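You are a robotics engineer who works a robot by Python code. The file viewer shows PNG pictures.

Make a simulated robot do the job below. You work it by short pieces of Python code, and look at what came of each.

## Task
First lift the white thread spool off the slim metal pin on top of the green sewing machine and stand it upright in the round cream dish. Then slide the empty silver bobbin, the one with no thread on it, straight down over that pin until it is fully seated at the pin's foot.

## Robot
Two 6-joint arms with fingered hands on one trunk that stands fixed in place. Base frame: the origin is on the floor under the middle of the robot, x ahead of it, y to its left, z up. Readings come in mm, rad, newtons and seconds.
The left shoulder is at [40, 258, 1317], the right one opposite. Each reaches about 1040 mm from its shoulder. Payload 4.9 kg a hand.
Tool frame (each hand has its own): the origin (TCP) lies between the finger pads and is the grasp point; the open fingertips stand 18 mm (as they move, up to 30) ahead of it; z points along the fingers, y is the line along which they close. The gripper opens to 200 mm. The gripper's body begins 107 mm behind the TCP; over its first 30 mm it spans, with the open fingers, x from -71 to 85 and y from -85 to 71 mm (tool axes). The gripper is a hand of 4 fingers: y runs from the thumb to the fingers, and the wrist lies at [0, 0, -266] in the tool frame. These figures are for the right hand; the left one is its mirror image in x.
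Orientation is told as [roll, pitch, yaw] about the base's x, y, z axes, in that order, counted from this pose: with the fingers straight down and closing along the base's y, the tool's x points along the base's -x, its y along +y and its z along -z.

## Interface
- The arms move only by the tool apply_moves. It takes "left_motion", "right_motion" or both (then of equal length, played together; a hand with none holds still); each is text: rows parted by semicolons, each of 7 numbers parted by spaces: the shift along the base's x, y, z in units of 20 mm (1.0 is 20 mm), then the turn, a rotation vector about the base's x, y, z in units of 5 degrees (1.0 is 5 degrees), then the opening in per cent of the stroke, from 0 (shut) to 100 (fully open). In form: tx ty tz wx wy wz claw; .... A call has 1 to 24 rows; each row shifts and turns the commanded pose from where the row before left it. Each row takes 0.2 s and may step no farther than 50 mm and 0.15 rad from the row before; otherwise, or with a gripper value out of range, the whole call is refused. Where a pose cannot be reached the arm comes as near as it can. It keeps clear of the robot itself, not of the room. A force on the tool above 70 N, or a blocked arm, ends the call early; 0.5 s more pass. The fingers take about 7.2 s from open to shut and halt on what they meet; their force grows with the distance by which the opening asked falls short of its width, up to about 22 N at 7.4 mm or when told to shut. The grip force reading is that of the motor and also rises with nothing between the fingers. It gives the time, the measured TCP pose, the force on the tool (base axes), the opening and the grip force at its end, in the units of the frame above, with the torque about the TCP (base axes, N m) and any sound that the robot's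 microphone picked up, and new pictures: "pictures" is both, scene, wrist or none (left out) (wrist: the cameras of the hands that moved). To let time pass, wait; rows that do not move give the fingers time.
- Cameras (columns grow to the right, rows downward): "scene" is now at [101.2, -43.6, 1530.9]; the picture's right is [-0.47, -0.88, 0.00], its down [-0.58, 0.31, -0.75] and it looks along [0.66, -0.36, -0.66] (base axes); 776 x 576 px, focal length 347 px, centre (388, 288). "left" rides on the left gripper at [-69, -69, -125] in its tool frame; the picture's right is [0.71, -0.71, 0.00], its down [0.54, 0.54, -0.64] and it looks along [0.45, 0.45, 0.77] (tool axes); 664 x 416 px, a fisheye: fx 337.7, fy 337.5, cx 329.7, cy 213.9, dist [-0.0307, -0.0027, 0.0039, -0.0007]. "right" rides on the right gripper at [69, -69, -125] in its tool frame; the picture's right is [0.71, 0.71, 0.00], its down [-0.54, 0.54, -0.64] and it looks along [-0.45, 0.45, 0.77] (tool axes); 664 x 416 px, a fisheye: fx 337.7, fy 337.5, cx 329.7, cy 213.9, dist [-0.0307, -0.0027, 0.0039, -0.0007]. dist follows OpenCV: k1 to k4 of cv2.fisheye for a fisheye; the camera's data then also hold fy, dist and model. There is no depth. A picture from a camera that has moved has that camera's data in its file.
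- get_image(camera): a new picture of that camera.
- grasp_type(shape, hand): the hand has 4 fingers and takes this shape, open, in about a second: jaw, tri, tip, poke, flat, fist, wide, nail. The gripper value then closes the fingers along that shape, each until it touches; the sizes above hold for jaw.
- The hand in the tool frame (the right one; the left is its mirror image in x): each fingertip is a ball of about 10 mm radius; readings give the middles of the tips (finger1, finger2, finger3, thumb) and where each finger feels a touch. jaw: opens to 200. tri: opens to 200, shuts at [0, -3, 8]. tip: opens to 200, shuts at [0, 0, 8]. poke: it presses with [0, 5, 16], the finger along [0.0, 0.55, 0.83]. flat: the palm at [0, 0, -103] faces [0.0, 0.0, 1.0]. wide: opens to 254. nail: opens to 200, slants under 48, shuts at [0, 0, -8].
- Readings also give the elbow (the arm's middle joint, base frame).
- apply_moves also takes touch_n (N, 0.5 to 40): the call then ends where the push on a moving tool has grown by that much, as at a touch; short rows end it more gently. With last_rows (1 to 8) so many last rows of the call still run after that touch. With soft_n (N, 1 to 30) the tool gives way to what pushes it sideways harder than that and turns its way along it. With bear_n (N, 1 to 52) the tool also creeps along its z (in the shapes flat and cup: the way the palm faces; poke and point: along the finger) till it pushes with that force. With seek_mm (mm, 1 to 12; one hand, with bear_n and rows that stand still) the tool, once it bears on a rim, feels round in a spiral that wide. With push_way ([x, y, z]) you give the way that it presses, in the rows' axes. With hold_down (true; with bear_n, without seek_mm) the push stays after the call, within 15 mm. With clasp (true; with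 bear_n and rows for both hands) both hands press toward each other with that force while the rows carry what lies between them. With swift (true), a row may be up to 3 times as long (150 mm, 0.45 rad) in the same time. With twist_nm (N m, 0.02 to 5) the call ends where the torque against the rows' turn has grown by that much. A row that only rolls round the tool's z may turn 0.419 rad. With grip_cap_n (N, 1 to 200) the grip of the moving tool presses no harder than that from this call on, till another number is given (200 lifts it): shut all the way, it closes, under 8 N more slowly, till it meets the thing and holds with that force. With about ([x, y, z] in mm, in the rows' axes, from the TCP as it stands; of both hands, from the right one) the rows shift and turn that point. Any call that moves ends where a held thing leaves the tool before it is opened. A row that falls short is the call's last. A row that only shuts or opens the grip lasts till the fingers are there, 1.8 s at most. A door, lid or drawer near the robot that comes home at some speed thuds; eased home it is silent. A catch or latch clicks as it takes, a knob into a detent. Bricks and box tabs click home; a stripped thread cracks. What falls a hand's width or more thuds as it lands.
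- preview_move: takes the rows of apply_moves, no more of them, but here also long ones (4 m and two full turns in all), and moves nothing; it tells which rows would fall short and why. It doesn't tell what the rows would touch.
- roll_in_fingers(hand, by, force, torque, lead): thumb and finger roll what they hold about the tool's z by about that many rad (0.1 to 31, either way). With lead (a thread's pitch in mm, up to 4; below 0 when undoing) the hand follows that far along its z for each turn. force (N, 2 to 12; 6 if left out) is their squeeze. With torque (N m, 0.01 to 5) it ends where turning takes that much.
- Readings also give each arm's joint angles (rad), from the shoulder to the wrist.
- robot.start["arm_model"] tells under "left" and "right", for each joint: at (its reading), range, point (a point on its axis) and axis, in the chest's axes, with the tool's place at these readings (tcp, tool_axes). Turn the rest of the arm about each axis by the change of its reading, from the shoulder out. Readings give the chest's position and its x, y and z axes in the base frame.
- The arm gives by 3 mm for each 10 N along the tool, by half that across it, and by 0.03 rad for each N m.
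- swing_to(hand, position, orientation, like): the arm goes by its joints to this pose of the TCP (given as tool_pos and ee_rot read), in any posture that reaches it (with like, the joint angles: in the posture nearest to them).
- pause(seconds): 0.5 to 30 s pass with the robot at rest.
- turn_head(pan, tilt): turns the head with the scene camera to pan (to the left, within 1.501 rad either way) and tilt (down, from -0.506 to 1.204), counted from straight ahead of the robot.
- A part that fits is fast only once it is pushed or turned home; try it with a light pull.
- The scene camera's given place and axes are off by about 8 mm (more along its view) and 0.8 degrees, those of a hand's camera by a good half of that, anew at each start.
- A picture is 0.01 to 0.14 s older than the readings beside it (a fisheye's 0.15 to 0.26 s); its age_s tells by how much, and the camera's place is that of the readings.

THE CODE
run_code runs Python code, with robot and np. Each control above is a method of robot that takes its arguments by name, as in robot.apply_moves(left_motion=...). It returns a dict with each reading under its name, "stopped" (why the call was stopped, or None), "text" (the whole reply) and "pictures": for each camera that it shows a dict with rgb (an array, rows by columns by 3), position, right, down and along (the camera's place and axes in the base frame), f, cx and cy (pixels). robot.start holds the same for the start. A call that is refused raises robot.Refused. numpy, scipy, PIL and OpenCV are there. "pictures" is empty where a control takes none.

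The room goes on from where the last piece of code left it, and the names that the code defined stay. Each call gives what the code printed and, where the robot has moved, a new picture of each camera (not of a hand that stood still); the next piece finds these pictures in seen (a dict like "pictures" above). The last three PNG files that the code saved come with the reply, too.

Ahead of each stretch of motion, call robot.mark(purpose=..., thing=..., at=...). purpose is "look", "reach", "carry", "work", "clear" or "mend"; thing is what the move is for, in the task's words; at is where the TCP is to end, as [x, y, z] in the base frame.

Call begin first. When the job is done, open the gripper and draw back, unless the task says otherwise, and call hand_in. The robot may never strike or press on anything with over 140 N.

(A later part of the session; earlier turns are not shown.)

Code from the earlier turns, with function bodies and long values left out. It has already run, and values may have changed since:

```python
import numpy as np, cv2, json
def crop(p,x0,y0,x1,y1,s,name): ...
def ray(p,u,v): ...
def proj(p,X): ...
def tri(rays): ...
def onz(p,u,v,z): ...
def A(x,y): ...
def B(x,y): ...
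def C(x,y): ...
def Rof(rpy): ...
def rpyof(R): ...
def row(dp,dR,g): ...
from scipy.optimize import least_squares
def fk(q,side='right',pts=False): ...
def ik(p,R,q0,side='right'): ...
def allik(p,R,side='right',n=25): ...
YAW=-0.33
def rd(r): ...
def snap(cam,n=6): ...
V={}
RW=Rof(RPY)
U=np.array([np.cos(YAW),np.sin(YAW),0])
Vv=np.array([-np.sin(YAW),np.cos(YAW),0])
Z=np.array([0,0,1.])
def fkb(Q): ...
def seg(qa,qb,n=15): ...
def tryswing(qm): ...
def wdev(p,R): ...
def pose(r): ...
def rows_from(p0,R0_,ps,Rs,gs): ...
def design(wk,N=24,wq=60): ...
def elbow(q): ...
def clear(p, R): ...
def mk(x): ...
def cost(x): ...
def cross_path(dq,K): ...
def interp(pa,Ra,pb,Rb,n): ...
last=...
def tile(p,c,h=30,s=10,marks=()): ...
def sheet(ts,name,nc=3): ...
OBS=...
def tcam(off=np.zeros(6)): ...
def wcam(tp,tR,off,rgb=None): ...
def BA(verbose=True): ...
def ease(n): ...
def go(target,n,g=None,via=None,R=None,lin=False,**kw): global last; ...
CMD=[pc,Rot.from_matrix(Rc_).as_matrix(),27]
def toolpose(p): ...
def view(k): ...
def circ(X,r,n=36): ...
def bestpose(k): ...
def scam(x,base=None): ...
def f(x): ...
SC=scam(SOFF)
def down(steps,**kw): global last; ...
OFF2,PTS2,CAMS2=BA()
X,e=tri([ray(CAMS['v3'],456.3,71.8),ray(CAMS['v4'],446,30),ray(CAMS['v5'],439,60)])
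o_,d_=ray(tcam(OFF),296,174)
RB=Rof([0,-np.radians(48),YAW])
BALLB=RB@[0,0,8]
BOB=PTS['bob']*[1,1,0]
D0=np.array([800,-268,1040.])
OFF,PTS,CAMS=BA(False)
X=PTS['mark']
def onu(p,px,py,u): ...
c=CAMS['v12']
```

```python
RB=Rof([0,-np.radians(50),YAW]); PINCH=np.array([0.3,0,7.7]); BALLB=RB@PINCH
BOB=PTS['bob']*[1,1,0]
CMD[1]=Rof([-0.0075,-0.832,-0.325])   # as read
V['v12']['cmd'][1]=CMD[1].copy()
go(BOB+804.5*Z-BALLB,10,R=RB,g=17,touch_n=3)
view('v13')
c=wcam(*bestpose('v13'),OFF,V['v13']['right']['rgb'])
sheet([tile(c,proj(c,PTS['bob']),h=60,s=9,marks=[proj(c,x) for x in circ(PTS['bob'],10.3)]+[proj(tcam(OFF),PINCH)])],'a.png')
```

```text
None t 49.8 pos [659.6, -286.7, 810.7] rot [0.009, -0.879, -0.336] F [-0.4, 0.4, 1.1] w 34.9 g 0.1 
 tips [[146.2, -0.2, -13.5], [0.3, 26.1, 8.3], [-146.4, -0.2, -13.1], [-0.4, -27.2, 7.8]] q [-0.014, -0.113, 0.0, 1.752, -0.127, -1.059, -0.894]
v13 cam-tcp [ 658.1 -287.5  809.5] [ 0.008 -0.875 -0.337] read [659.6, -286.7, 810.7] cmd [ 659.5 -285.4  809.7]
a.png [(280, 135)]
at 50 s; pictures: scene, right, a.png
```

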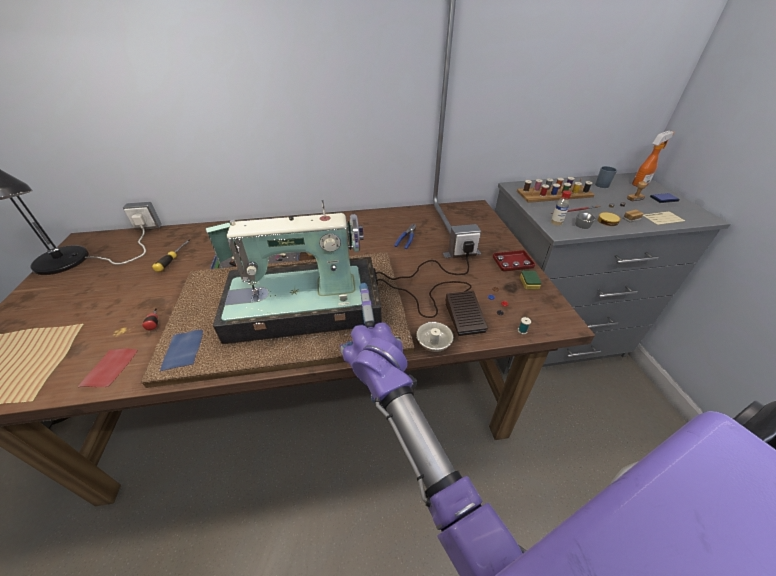

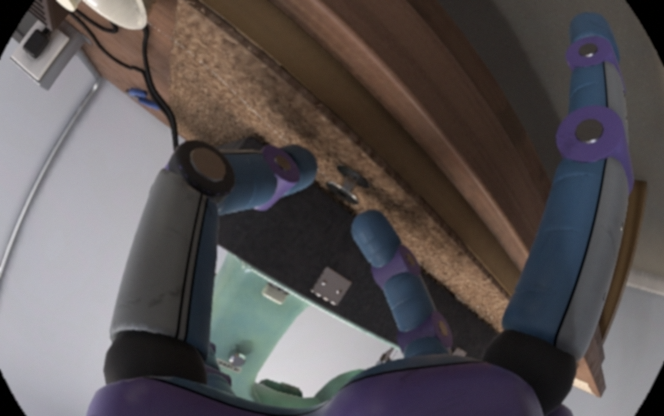

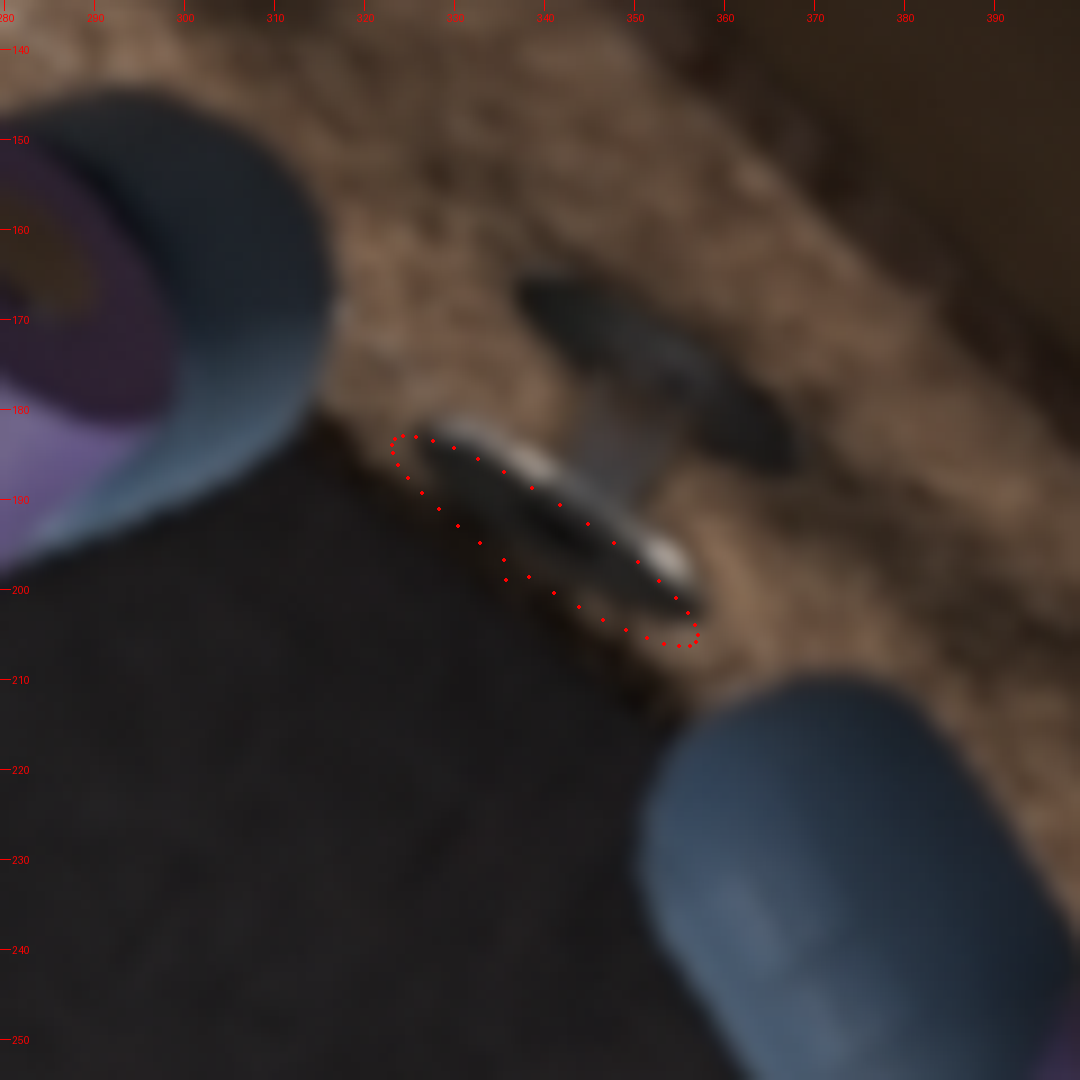

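```python
V['v13']['cmd'][1]=Rof([0.008,-0.877,-0.336])
OBS['bob']['v13']=(341.4,193.6); OBS['bobb']['v13']=(352.2,175.8)
OFF,PTS,CAMS=BA(False); print(OFF,PTS['bob'],PTS['bobb'],PTS['tip'])
def intool(k,X):
    c=CAMS[k]; t=tcam(OFF); d=X-c['position']
    return t['position']+(d@c['right'])*t['right']+(d@c['down'])*t['down']+(d@c['along'])*t['along']
for n in('bob','bobb'):
    Xt=intool('v13',PTS[n]); w=RB@(Xt-PINCH); print(n,Xt,'u,v,z from pinch',w@U,w@Vv,w[2],{k:(proj(CAMS[k],PTS[n])-uv).round(1) for k,uv in OBS[n].items()})
# check with the spool: its axis when held
for uv,h in (((322.7,228.2),15.7),):
    o,d=ray(tcam(OFF),*uv); X=o+d*(0-o[1])/d[1]; w=RW@(X-PINCH); print('held spool top',X,w@U,w[2])
Xt=intool('v5',PTS['top']); w=RW@(Xt-PINCH); print('before grip',w@U,w@Vv,w[2])
```

```text
[ 1.781 -6.204 -4.579  0.007  0.007 -0.003] [ 665.312 -287.052  801.495] [ 667.431 -286.73   789.551] [ 856.402 -272.084 1135.348]
bob [ 3.265  0.796 10.21 ] u,v,z from pinch 0.016655318064218782 0.7964210183618833 -3.8850818994179144 {'start': array([0.4, 0.5]), 'v8': array([-0.3, -0.3]), 'v9': array([0.1, 0.2]), 'v12': array([ 0.6, -0.1]), 'v13': array([-0.5,  0. ])}
bobb [11.246  1.721 19.304] u,v,z from pinch 1.8534798730530235 1.720641613517416 -15.844334410289097 {'v9': array([ 0.4, -0.2]), 'v12': array([-0.9,  0. ]), 'v13': array([0.4, 0.1])}
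held spool top [-8.81   0.    -7.407] -1.2024124859859033 17.600243004402603
before grip 0.365488963012756 0.9562661215249195 15.84685603760066
at 50 s; pictures: none, as the robot has not moved
```

```python
go(CMD[0]-4.8*Z+0.7*Vv+0.4*U,4,g=14,touch_n=3)
view('v14')
t1=tile(V['v14']['right'],(340,195),h=45,s=9,marks=[proj(tcam(OFF),PINCH)])
sheet([t1],'a.png'); print(last['text'][last['text'].find('right_tool'):][:500])
```

```text
stopped in row 4 (right hand): the force on the tool changed by as much as was asked; the commanded pose now lies on the row's line, as far along as the tool got t 51.9 pos [659.7, -285.2, 806.4] rot [0.008, -0.878, -0.335] F [0.7, -0.9, -0.2] w 27.9 g 0.1 
 tips [[145.8, 0.3, -13.0], [0.9, 22.5, 7.6], [-139.9, -0.2, -8.0], [-0.2, -23.5, 7.0]] q [-0.012, -0.115, 0.0, 1.745, -0.134, -1.051, -0.892]
v14 cam-tcp [ 658.6 -285.2  806.3] [ 0.01  -0.877 -0.337] read [659.7, -285.2, 806.4] cmd [ 659.7 -285.2  806.4]
a.png [(295, 150)]
right_tool_pos: [659.7, -285.2, 806.4]
right_ee_rot: [0.008, -0.878, -0.335]
right_contact_force: [0.7, -0.9, -0.2]
right_torque: [0.01, 0.02, 0.0]
right_width: 27.9
right_grasp_force: 0.1
right_shape: tip
right_fingertips: [[145.8, 0.3, -13.0], [0.9, 22.5, 7.6], [-139.9, -0.2, -8.0], [-0.2, -23.5, 7.0]]
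right_touch: [-, -, -, [5.4, -25.2, 19.5]]
right_joint angles: [-0.012, -0.115, 0.0, 1.745, -0.134, -1.051, -0.892]
right_elbow: [68.3, -215.0, 947.1]
right joints allow a turn about the tool's
at 52 s; pictures: scene, right, a.png
```

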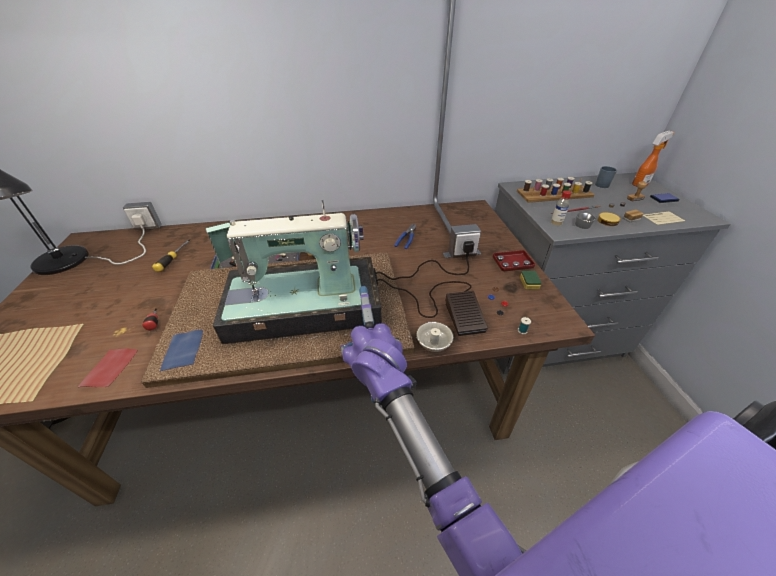

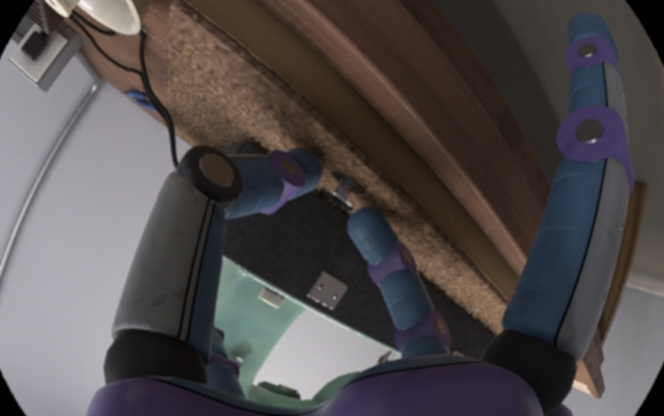

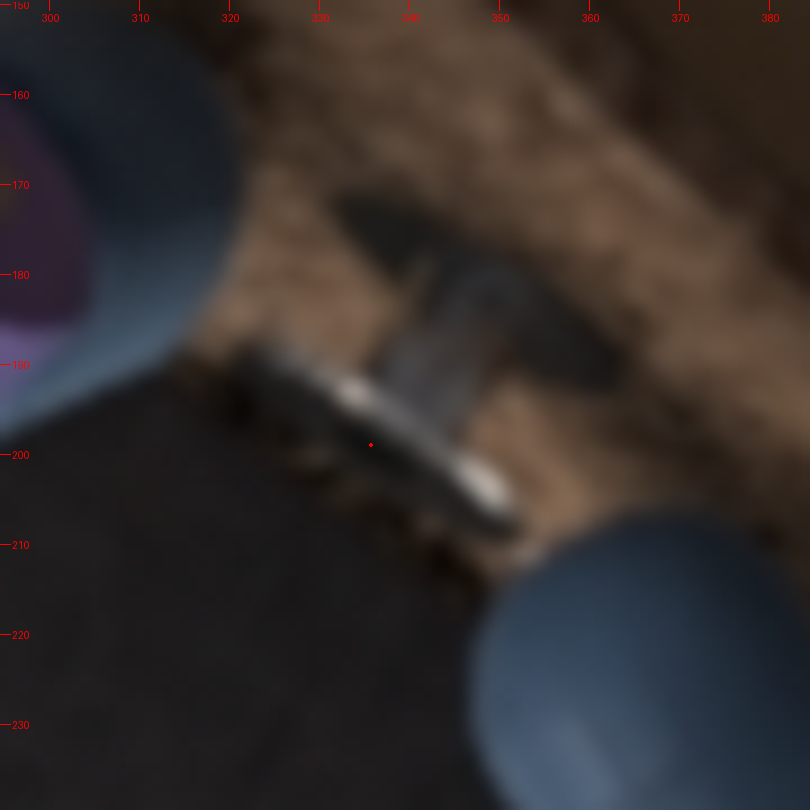

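```python
go(CMD[0],5,g=0,grip_cap_n=8)
view('v15')
t2=tile(V['v15']['right'],(340,195),h=45,s=9,marks=[proj(tcam(OFF),PINCH)])
sheet([t1,t2],'a.png'); print(last['text'][last['text'].find('right_tool'):][:500])
```

```text
None t 53.6 pos [659.7, -285.2, 806.2] rot [0.008, -0.878, -0.337] F [-0.1, 0.3, 0.9] w 18.1 g 3.4 
 tips [[129.2, -0.1, -0.3], [-0.3, 18.5, 8.5], [-136.2, -0.5, -4.3], [-0.3, -17.8, 8.8]] q [-0.012, -0.113, 0.0, 1.744, -0.133, -1.051, -0.892]
v15 cam-tcp [ 658.7 -285.3  806. ] [ 0.011 -0.877 -0.338] read [659.7, -285.2, 806.2] cmd [ 659.7 -285.2  806.4]
a.png [(295, 150), (295, 150)]
right_tool_pos: [659.7, -285.2, 806.2]
right_ee_rot: [0.008, -0.878, -0.337]
right_contact_force: [-0.1, 0.3, 0.9]
right_mean force: [-0.07, -0.04, 0.45]
right_torque: [-0.03, 0.0, 0.01]
right_width: 18.1
right_grasp_force: 3.4
right_shape: tip
right_fingertips: [[129.2, -0.1, -0.3], [-0.3, 18.5, 8.5], [-136.2, -0.5, -4.3], [-0.3, -17.8, 8.8]]
right_touch: [-, [0.4, 10.0, 8.3], -, [0.8, -9.3, 8.0]]
right_joint angles: [-0.012, -0.113, 0.0, 1.744, -0.133, -1.051, -0.892]
right_elbow: [68.1, -214.
at 54 s; pictures: scene, right, a.png
```

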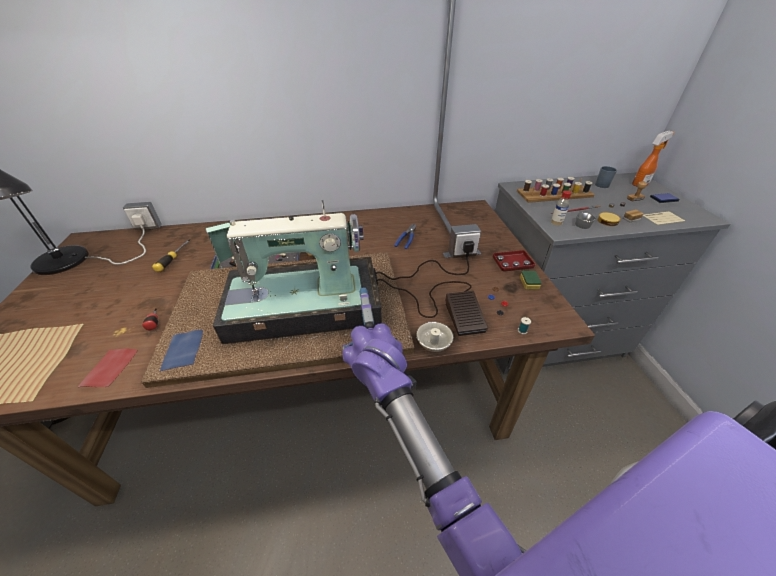

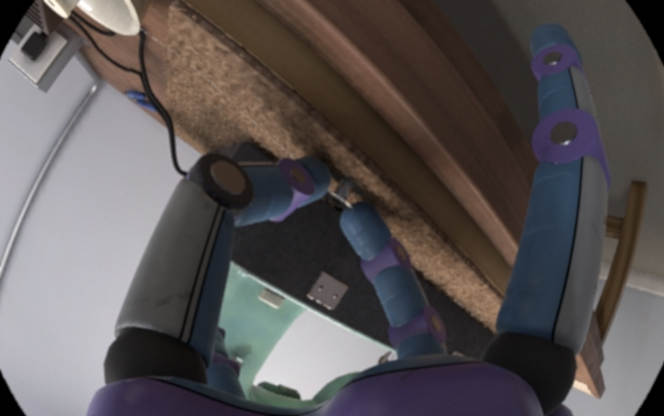

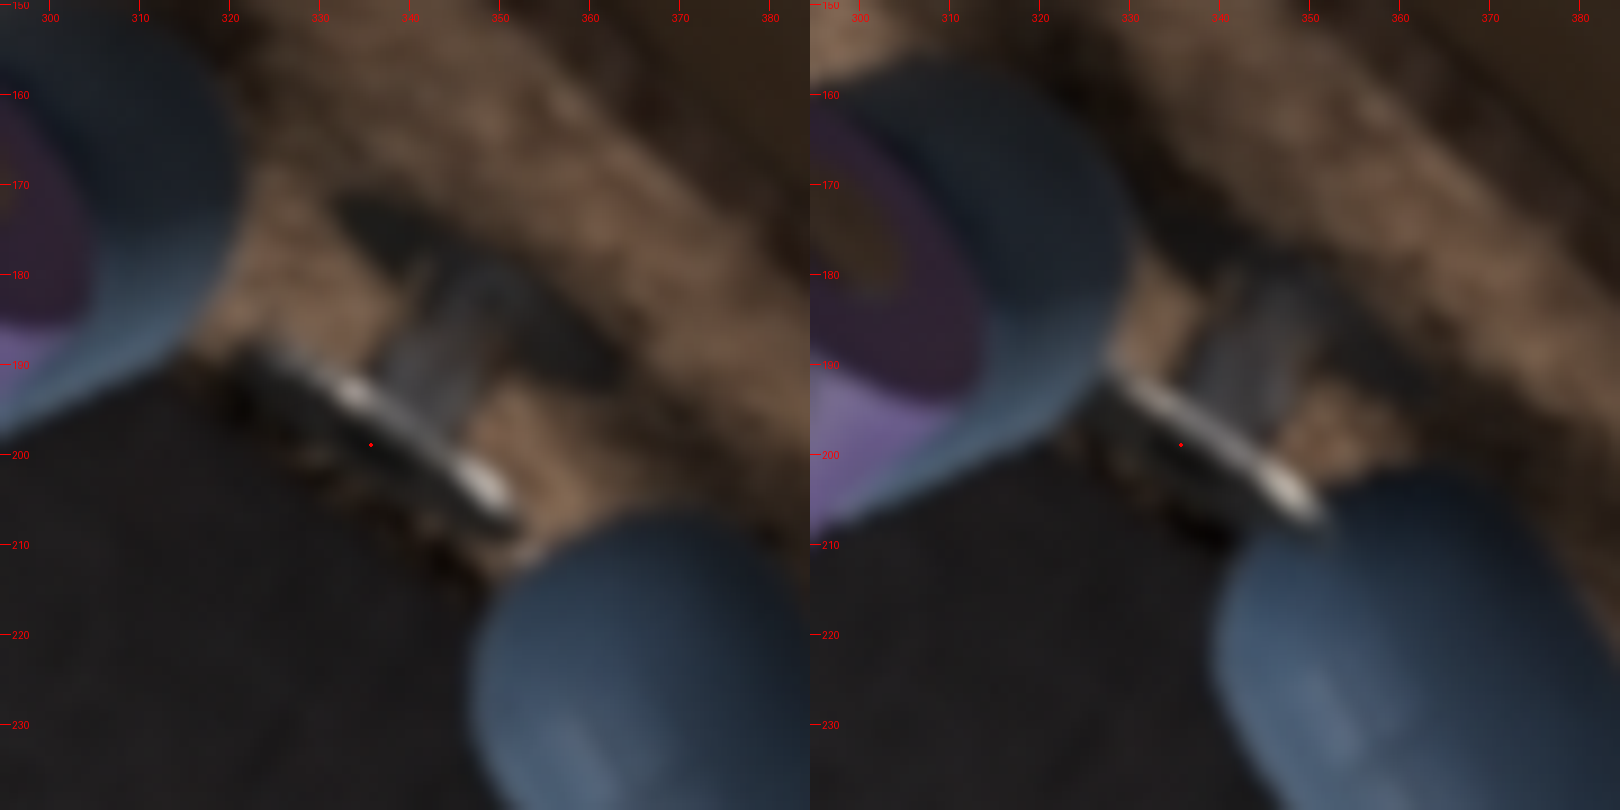

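```python
PIN=PTS['tip'].copy()
robot.mark(purpose='carry',thing='empty silver bobbin',at=(PIN+16*Z-BALLB).tolist())
go(CMD[0]+35*Z,7,via=[CMD[0]+3*Z])
view('v16')
t3=tile(V['v16']['right'],(340,195),h=45,s=9,marks=[proj(tcam(OFF),PINCH)])
sheet([t2,t3],'a.png'); print(last['text'][last['text'].find('right_tool'):][:500])
```

```text
None t 55.3 pos [658.9, -285.2, 842.9] rot [0.008, -0.878, -0.337] F [-0.4, 0.1, -0.3] w 18.1 g 3.9 
 tips [[129.2, -0.1, -0.3], [-0.3, 18.5, 8.5], [-136.2, -0.5, -4.3], [-0.3, -17.8, 8.8]] q [-0.003, -0.126, 0.0, 1.822, -0.087, -1.147, -0.906]
v16 cam-tcp [ 658.1 -285.6  841.4] [ 0.01  -0.878 -0.336] read [658.9, -285.2, 842.9] cmd [ 659.7 -285.2  841.4]
a.png [(295, 150), (295, 150)]
right_tool_pos: [658.9, -285.2, 842.9]
right_ee_rot: [0.008, -0.878, -0.337]
right_contact_force: [-0.4, 0.1, -0.3]
right_torque: [0.01, 0.03, 0.01]
right_width: 18.1
right_grasp_force: 3.9
right_shape: tip
right_fingertips: [[129.2, -0.1, -0.3], [-0.3, 18.5, 8.5], [-136.2, -0.5, -4.3], [-0.3, -17.8, 8.8]]
right_touch: [-, [0.0, 10.3, 7.3], -, [0.0, -10.4, 8.2]]
right_joint angles: [-0.003, -0.126, 0.0, 1.822, -0.087, -1.147, -0.906]
right_elbow: [71.2, -210.5, 947.7]
right joints allow a turn a
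at 55 s; pictures: scene, right, a.png
```

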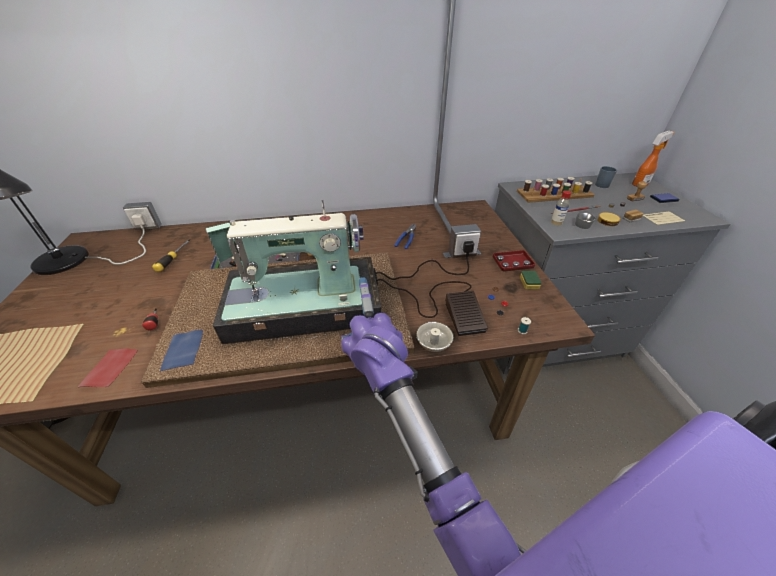

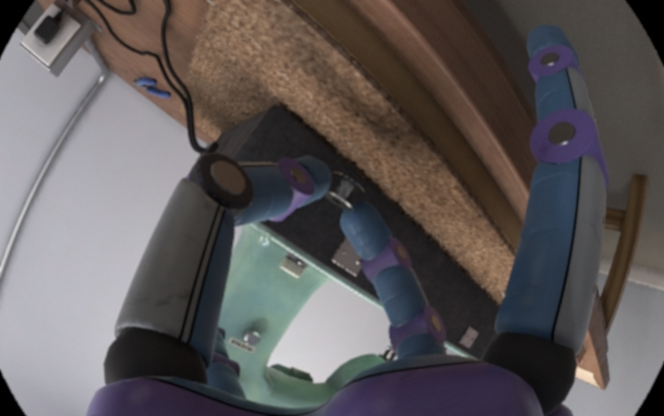

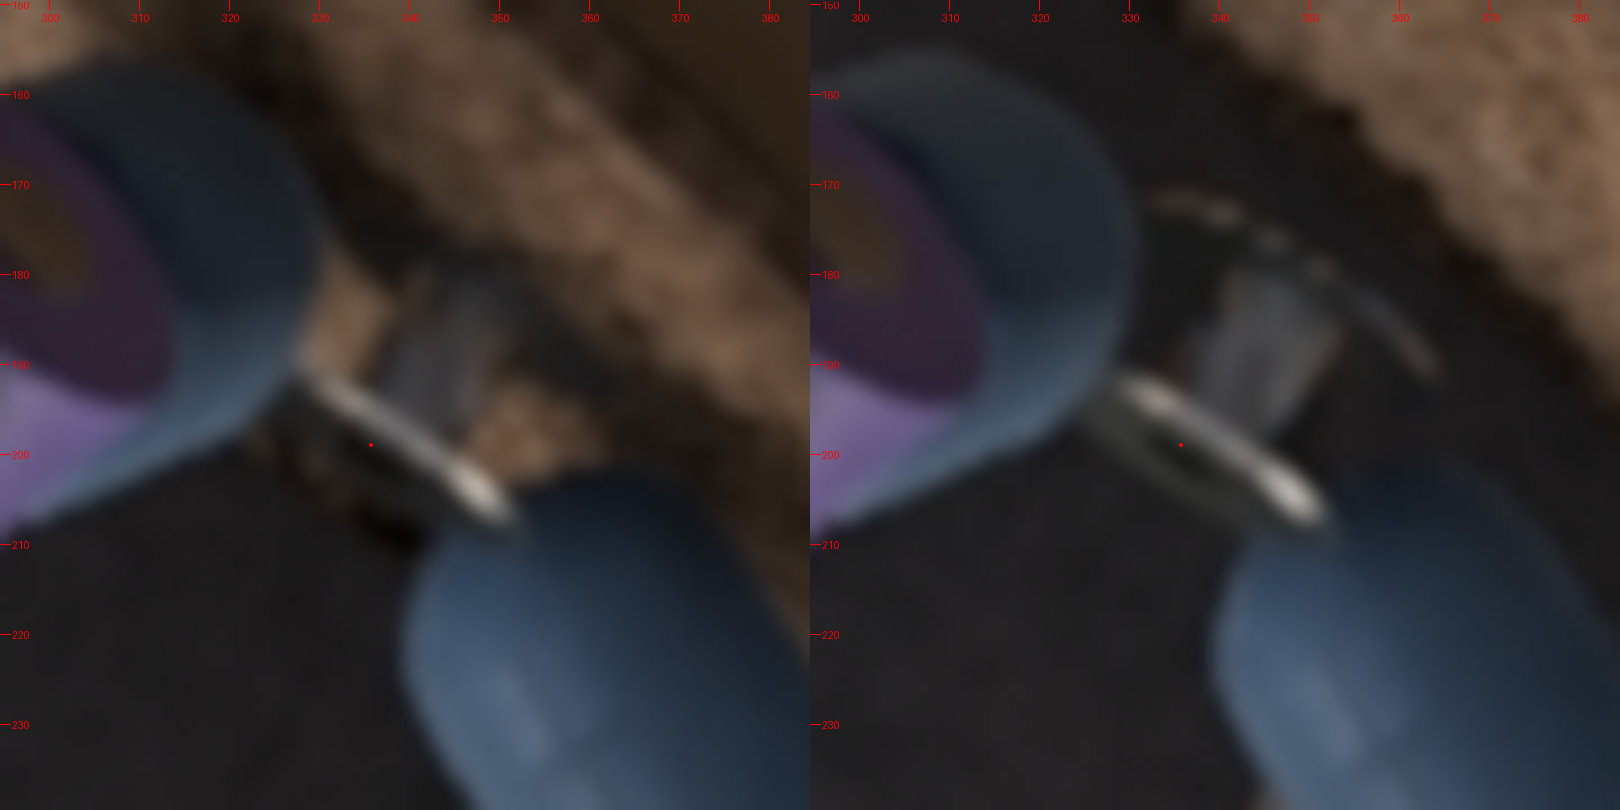

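```python
RA=Rof([0.009,-0.878,-0.337]); CMD[1]=RA; BALLB=RA@PINCH
for k in('v14','v15','v16'): V[k]['cmd'][1]=RA
def uvz(u,v,z): return u*U+v*Vv+z*Z
tgt=PIN-8*U-35*Vv+36*Z-BALLB
via=[uvz(715,-56,1080)-BALLB,uvz(760,-45,1185)-BALLB]
cps=np.array([CMD[0]]+via+[tgt])
for s in np.linspace(0,1,9):
    b=((1-s)**3*cps[0]+3*s*(1-s)**2*cps[1]+3*s*s*(1-s)*cps[2]+s**3*cps[3])
    print([ (round(x@U),round(x@Vv),round(x[2])) for x in (b+BALLB,b+RA@[-136,0,-4],b+RA@[129,0,0])])
go(tgt,22,via=via)
view('v17')
c=wcam(*bestpose('v17'),OFF,V['v17']['right']['rgb'])
sheet([tile(c,(420,180),h=100,s=6,marks=[proj(c,PTS[n]) for n in('tip','hole','blk')]+[proj(tcam(OFF),PINCH)])],'a.png')
```

```text
[(722, -56, 836), (800, -57, 949), (634, -55, 742)]
[(722, -55, 921), (800, -56, 1034), (634, -55, 827)]
[(727, -54, 993), (805, -54, 1106), (639, -53, 899)]
[(738, -51, 1053), (816, -52, 1165), (650, -50, 959)]
[(755, -47, 1100), (833, -47, 1213), (667, -46, 1006)]
[(778, -41, 1136), (856, -42, 1248), (690, -41, 1041)]
[(808, -34, 1159), (886, -35, 1271), (720, -33, 1065)]
[(845, -25, 1171), (923, -26, 1283), (757, -25, 1077)]
[(890, -15, 1171), (968, -16, 1284), (802, -14, 1077)]
NOT MOVED right hand would fall short: row 5, 6, 7, 8, 9, 10, 11 (row 5: the arm would meet the robot's body; short by 9.0 mm and 0.0 rad; another posture of the arm reaches the last pose)
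right fingertips at the last pose, as now bent (base frame): [[754.0, -274.0, 1078.0], [844.0, -286.0, 1172.0], [911.0, -328.0, 1285.0], [832.0, -320.0, 1172.0]]
v17 cam-tcp [ 658.1 -285.6  841.4] [ 0.01  -0.878 -0.336] read [658.9, -285.2, 842.9] cmd [ 659.7 -285.2  841.4]
a.png [(320, 80)]
at 55 s; pictures: scene, a.png
```

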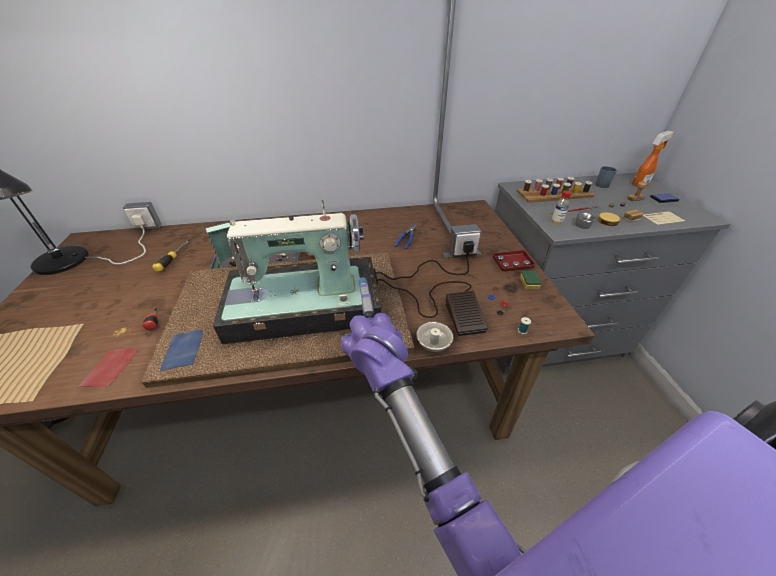

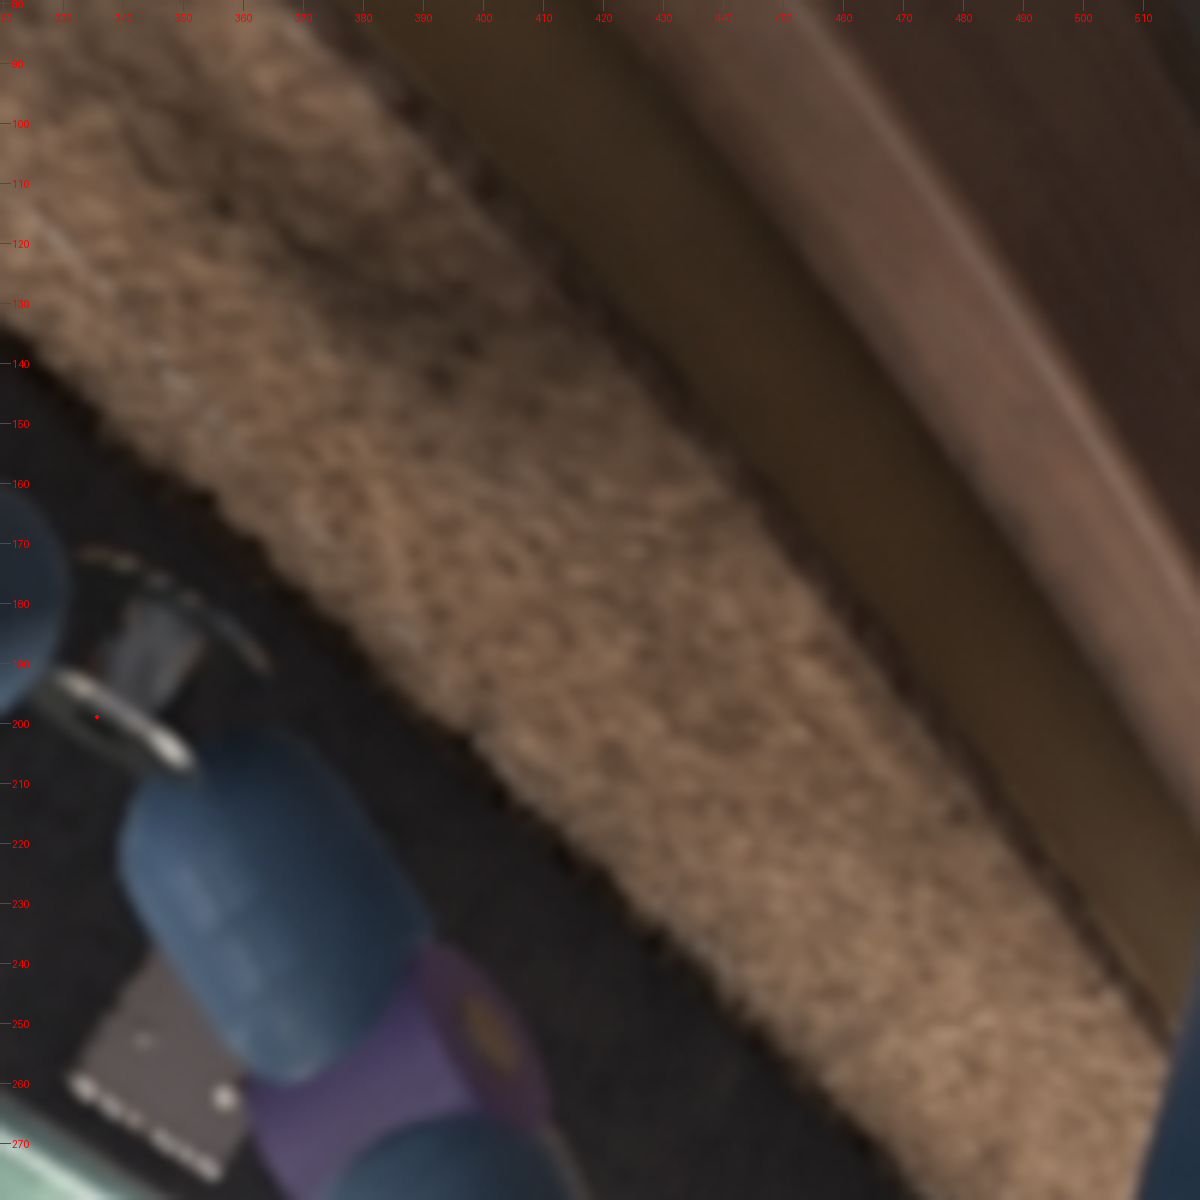

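```python
via=[uvz(722,-115,1060)-BALLB,uvz(760,-65,1185)-BALLB]
if go(tgt,22,via=via):
    view('v17')
    c=wcam(*bestpose('v17'),OFF,V['v17']['right']['rgb'])
    sheet([tile(c,(420,180),h=100,s=6,marks=[proj(c,PTS[n]) for n in('tip','hole','blk')]+[proj(tcam(OFF),PINCH)])],'a.png')
```

```text
None t 60.0 pos [832.6, -298.7, 1176.8] rot [0.008, -0.876, -0.337] F [0.2, -0.3, -0.5] w 18.8 g 3.7 
 tips [[126.6, 0.3, 0.7], [-0.3, 18.5, 8.5], [-131.0, 0.1, -1.5], [-0.3, -17.8, 8.8]] q [0.822, -0.056, 0.0, 1.538, 0.272, -1.831, -0.757]
v17 cam-tcp [ 831.2 -301.5 1176.5] [ 0.008 -0.876 -0.336] read [832.6, -298.7, 1176.8] cmd [ 832.1 -300.8 1176.5]
a.png [(320, 80)]
at 60 s; pictures: scene, right, a.png
```

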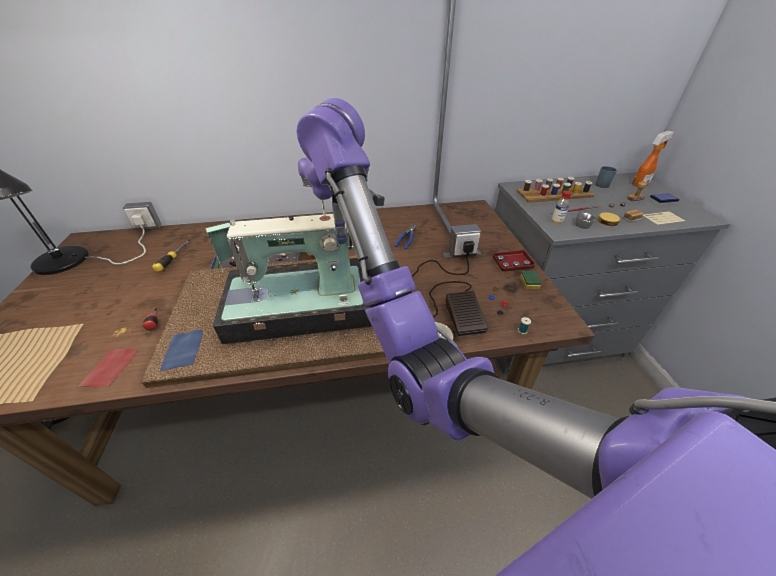

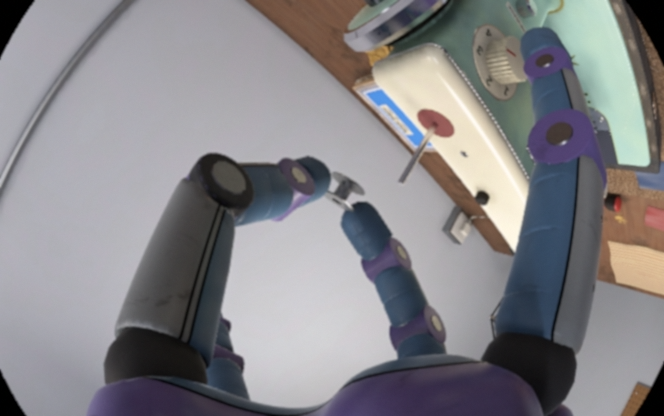

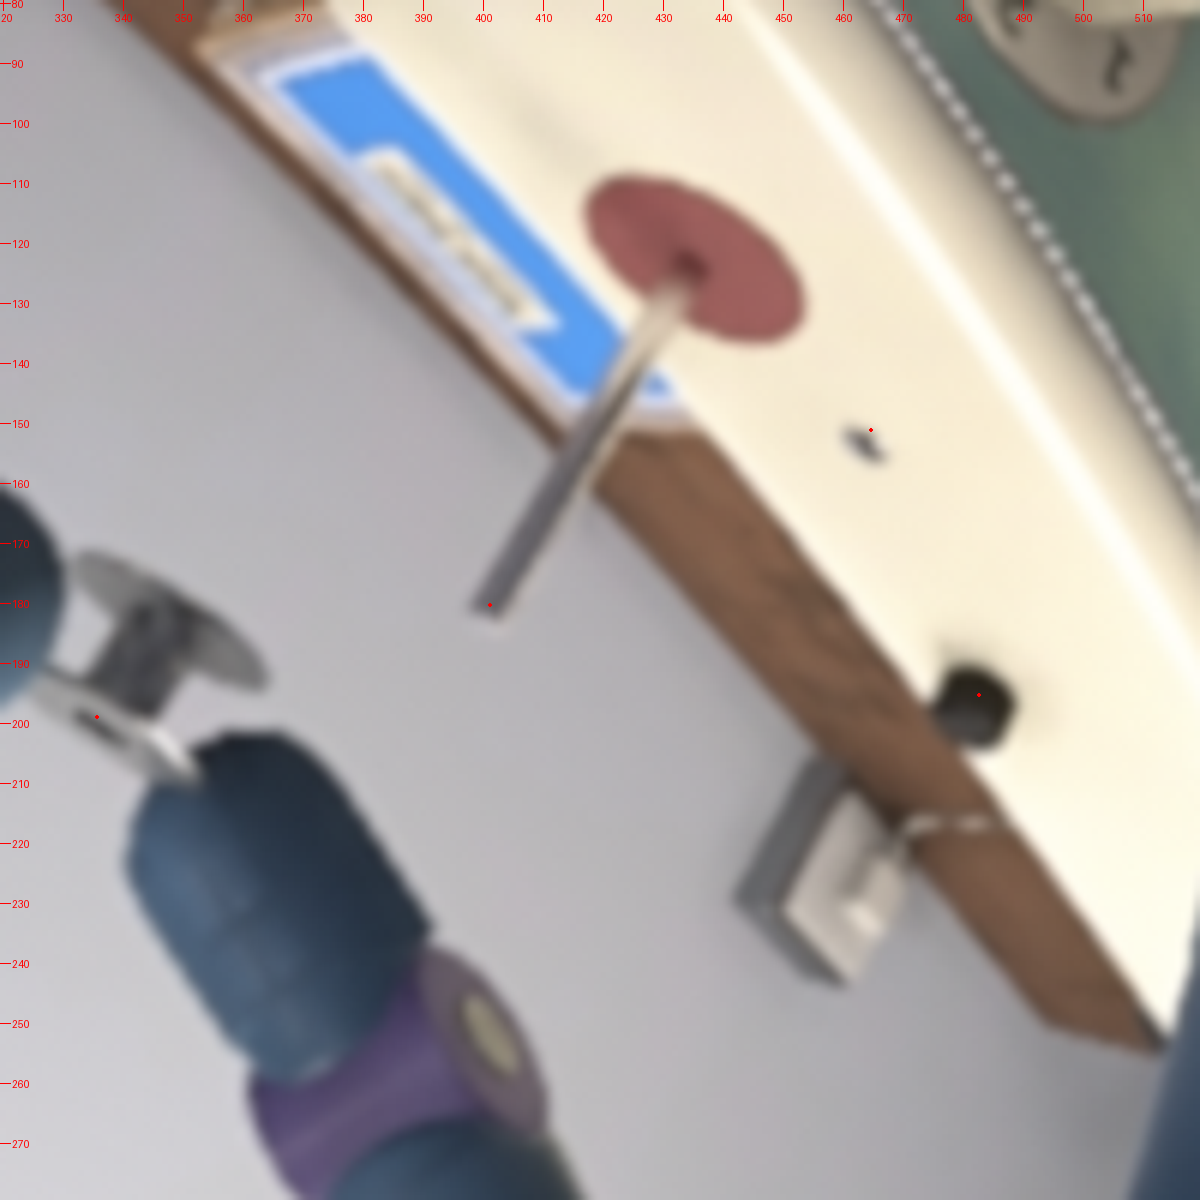

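```python
go(PIN+16*Z-BALLB,8,via=[PIN+30*Z-BALLB])
view('v18')
c=wcam(*bestpose('v18'),OFF,V['v18']['right']['rgb'])
sheet([tile(c,(375,160),h=70,s=8,marks=[proj(c,PTS[n]) for n in('tip','hole','blk')]+[proj(tcam(OFF),PINCH)])],'a.png')
sheet([tile(c,(346,184),h=25,s=18),tile(V['v17']['right'],(405,175),h=25,s=18)],'b.png')
```

```text
None t 61.9 pos [851.7, -270.1, 1155.4] rot [0.008, -0.878, -0.337] F [-0.8, 0.1, -0.3] w 18.1 g 3.8 
 tips [[127.2, -0.1, -0.4], [-0.3, 18.5, 8.5], [-129.1, 0.1, -1.2], [-0.3, -17.8, 8.8]] q [0.831, -0.119, 0.0, 1.452, 0.161, -1.731, -0.771]
v18 cam-tcp [ 850.2 -271.4 1156.4] [ 0.01  -0.877 -0.337] read [851.7, -270.1, 1155.4] cmd [ 851.  -270.3 1156.5]
a.png [(305, 90)]
b.png [(321, 159), (380, 150)]
at 62 s; pictures: scene, right, a.png, b.png
```

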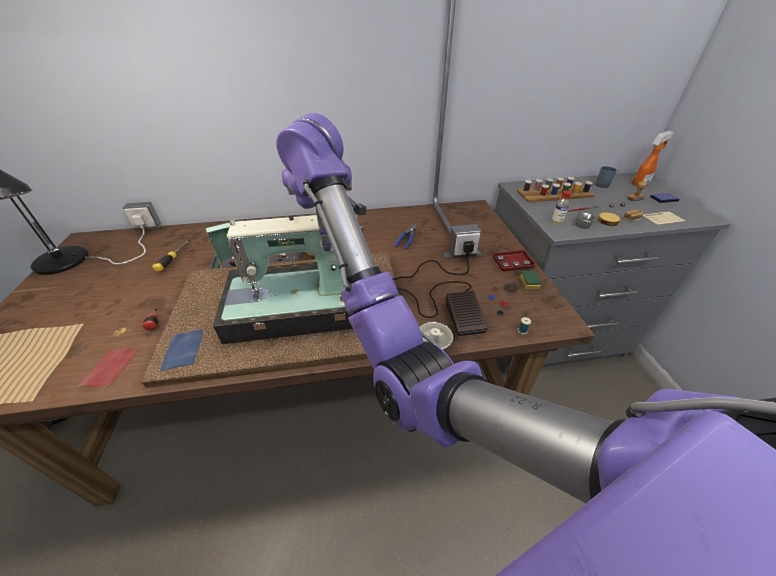

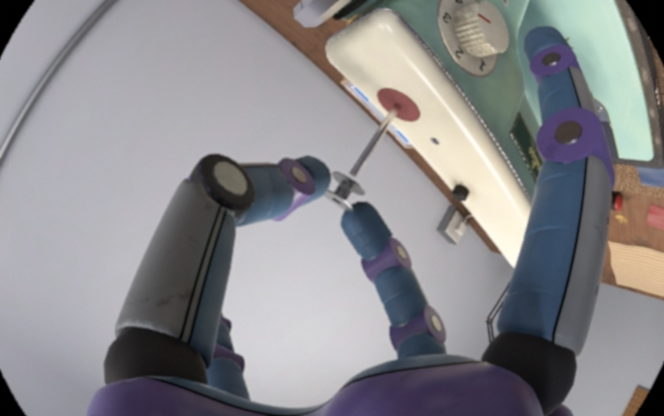

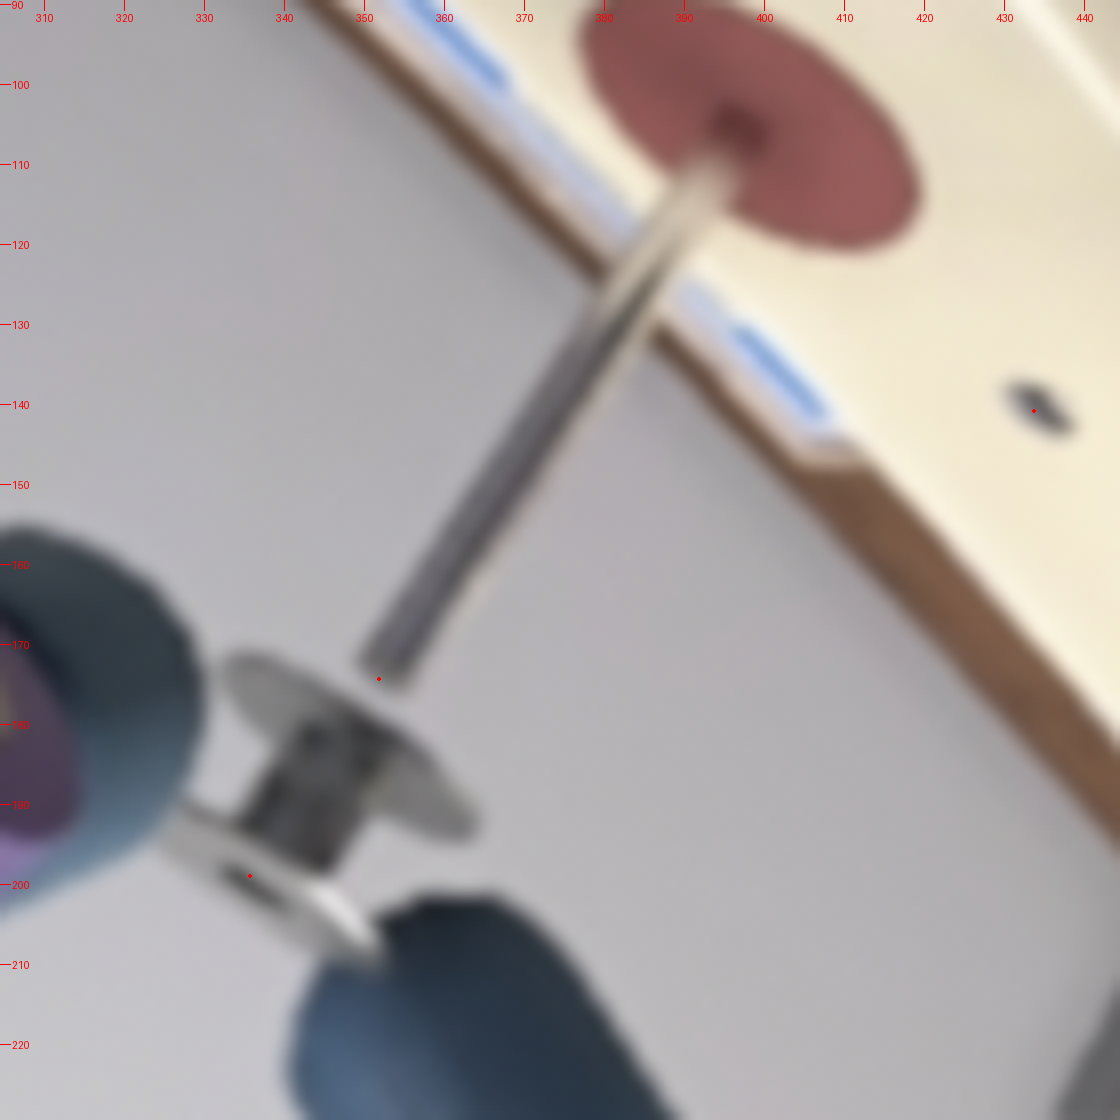

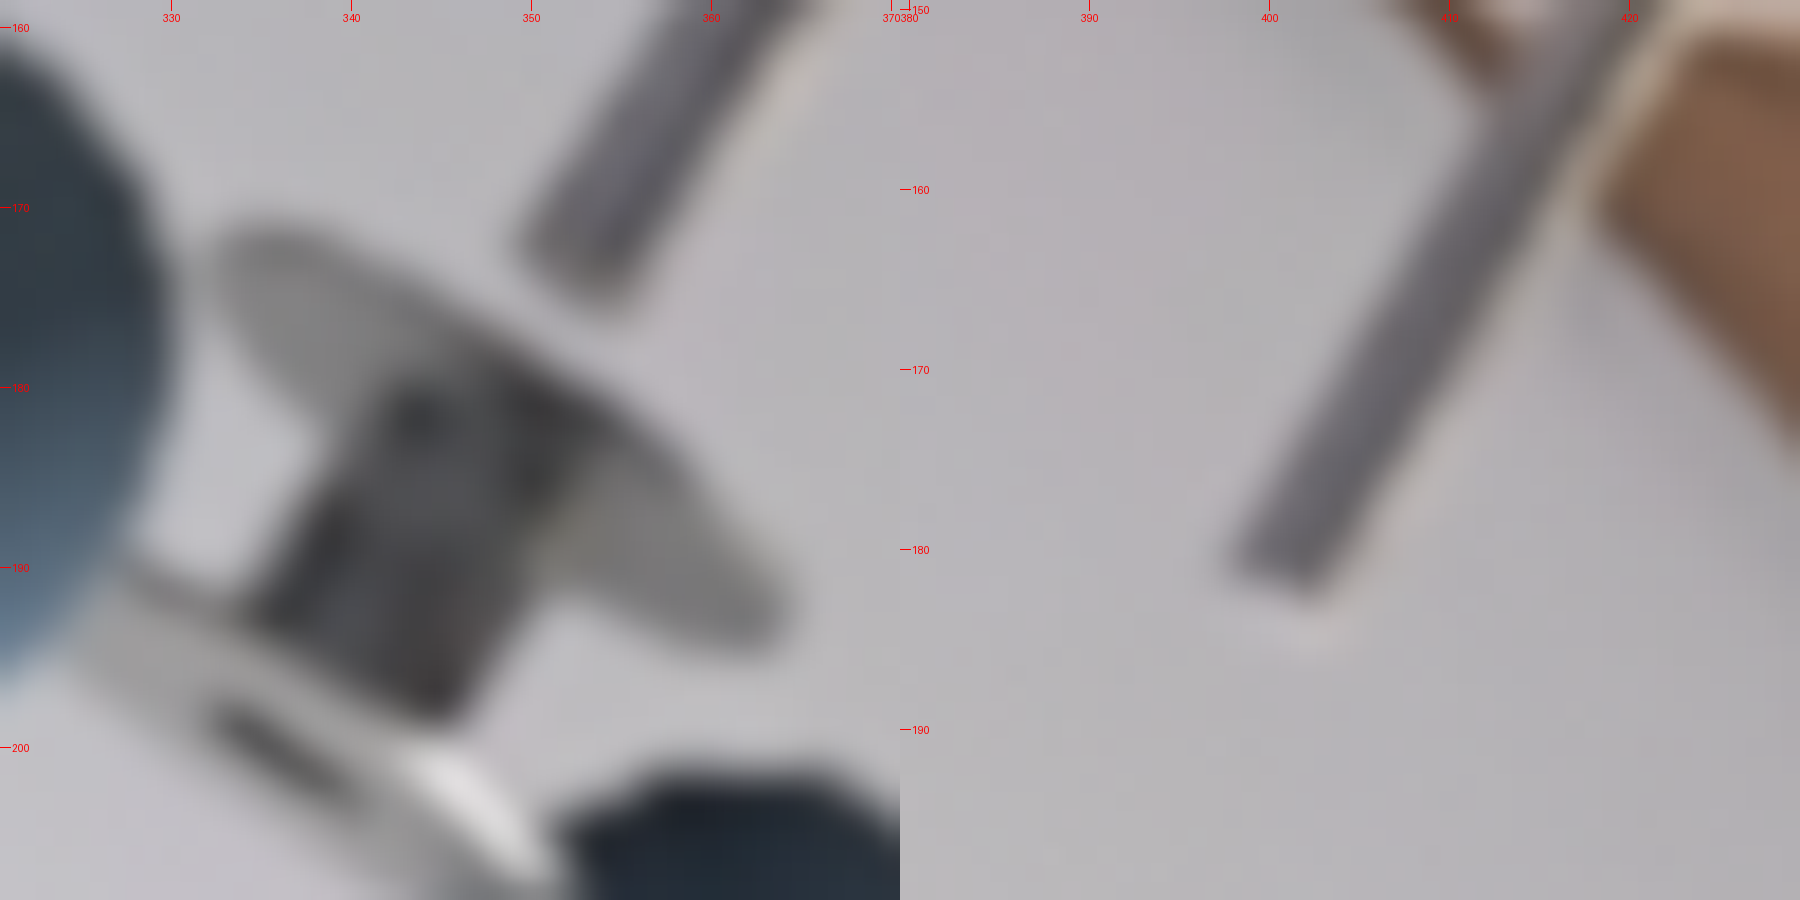

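```python
from scipy.ndimage import map_coordinates
def contour(p,c0,rmax=32):
    im=p['rgb']; g=im[:,:,1]; pts=[]
    for t in np.linspace(0,2*np.pi,90,endpoint=False):
        rr=np.arange(7,rmax,.1); x=c0[0]+rr*np.cos(t); y=c0[1]+rr*np.sin(t)
        v=map_coordinates(g,[y,x],order=1); lo=np.median(v[:15])
        if lo>130: continue
        j=np.argmax(v>(lo+225)/2)
        if j==0 or j+45>=len(v): continue
        hi=v[j+35:j+45].mean(); lo=v[max(0,j-45):max(5,j-35)].mean()
        if hi<190 or lo>130: continue
        j=np.argmax(v>(lo+hi)/2); pts.append((x[j],y[j]))
    return np.array(pts)
OBS['tip']['v17']=(400.9,181.8); OBS['tip']['v18']=(353.1,174.9)
OBS['hole']['v17']=(463.4,153.5); OBS['hole']['v18']=(434.1,140.4)
OBS['blk']['v17']=(481.8,197.6); OBS['blueA']['v17']=(381,88.5); OBS['blueB']['v17']=(365,93)
OFF,PTS,CAMS=BA(False); print(OFF,PTS['tip'],{k:(proj(CAMS[k],PTS['tip'])-uv).round(1).tolist() for k,uv in OBS['tip'].items()})
FC={'v7':(392,88.5),'v17':(435,122.5),'v18':(398,104)}
CT={k:contour(V[k]['right'],c0) for k,c0 in FC.items()}
def felt_res(X,r,k):
    return np.array([np.linalg.norm((lambda o,d:o+d*(X[2]-o[2])/d[2])(*ray(CAMS[k],*uv))[:2]-X[:2])-r for uv in CT[k]])
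o=least_squares(lambda x:np.concatenate([felt_res(x[:3],x[3],k) for k in CT]),[856,-272,1086,13],loss='soft_l1',f_scale=.15); print('felt',o.x); FR=o.x[3]; FELT=o.x[:3]
def hor(k,Xt):
    R=bestpose(k)[1]; w=R@(Xt-PINCH); return np.array([w@U,w@Vv,w[2]]).round(2)
for k in CT:
    o=least_squares(lambda x:felt_res(x,FR,k),FELT,loss='soft_l1',f_scale=.15); print(k,len(CT[k]),o.x,np.std(o.fun).round(2),'felt from pinch',hor(k,intool(k,o.x)))
for k in('v5','v7','v18'): print(k,'tip from pinch',hor(k,intool(k,PTS['tip'])))
for n,uv,k in(('bob top',(336.2,200.6),'v18'),('bob bottom',(348.2,182.8),'v18'),('spool top',(322.7,228.2),'v7')):
    o_,d_=ray(tcam(OFF),*uv); print(n,[hor(k,o_+d_*(y-o_[1])/d_[1]) for y in(0,.5,1)])
```

```text
[ 1.808 -6.292 -4.611  0.007  0.007 -0.004] [ 856.574 -271.821 1135.321] {'v0': [0.4, 0.5], 'v1': [-0.0, 0.1], 'v2': [0.2, -0.6], 'v3': [-0.2, -0.2], 'v5': [-0.1, -0.2], 'v7': [0.5, 0.2], 'v17': [-0.3, 0.5], 'v18': [-0.2, -0.4]}
felt [ 857.308 -271.87  1085.623   13.744]
v7 90 [ 857.389 -271.833 1085.524] 0.93 felt from pinch [  0.96   1.92 -90.51]
v17 81 [ 856.585 -272.017 1086.629] 0.13 felt from pinch [  8.77  34.59 -83.91]
v18 86 [ 854.872 -272.463 1086.718] 0.57 felt from pinch [ -1.9   -0.9  -64.33]
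v5 tip from pinch [-0.3   1.33 22.37]
v7 tip from pinch [  0.19   1.65 -40.72]
v18 tip from pinch [ -0.49   0.27 -15.73]
bob top [array([-1.49, -0.  ,  0.83]), array([-0.5 ,  0.5 ,  0.62]), array([0.49, 1.  , 0.4 ])]
bob bottom [array([ -1.65,   0.06, -10.32]), array([ -0.66,   0.56, -10.61]), array([  0.33,   1.06, -10.9 ])]
spool top [array([-1.24,  0.  , 17.61]), array([-0.34,  0.5 , 17.25]), array([ 0.56,  1.  , 16.89])]
at 62 s; pictures: none, as the robot has not moved
```

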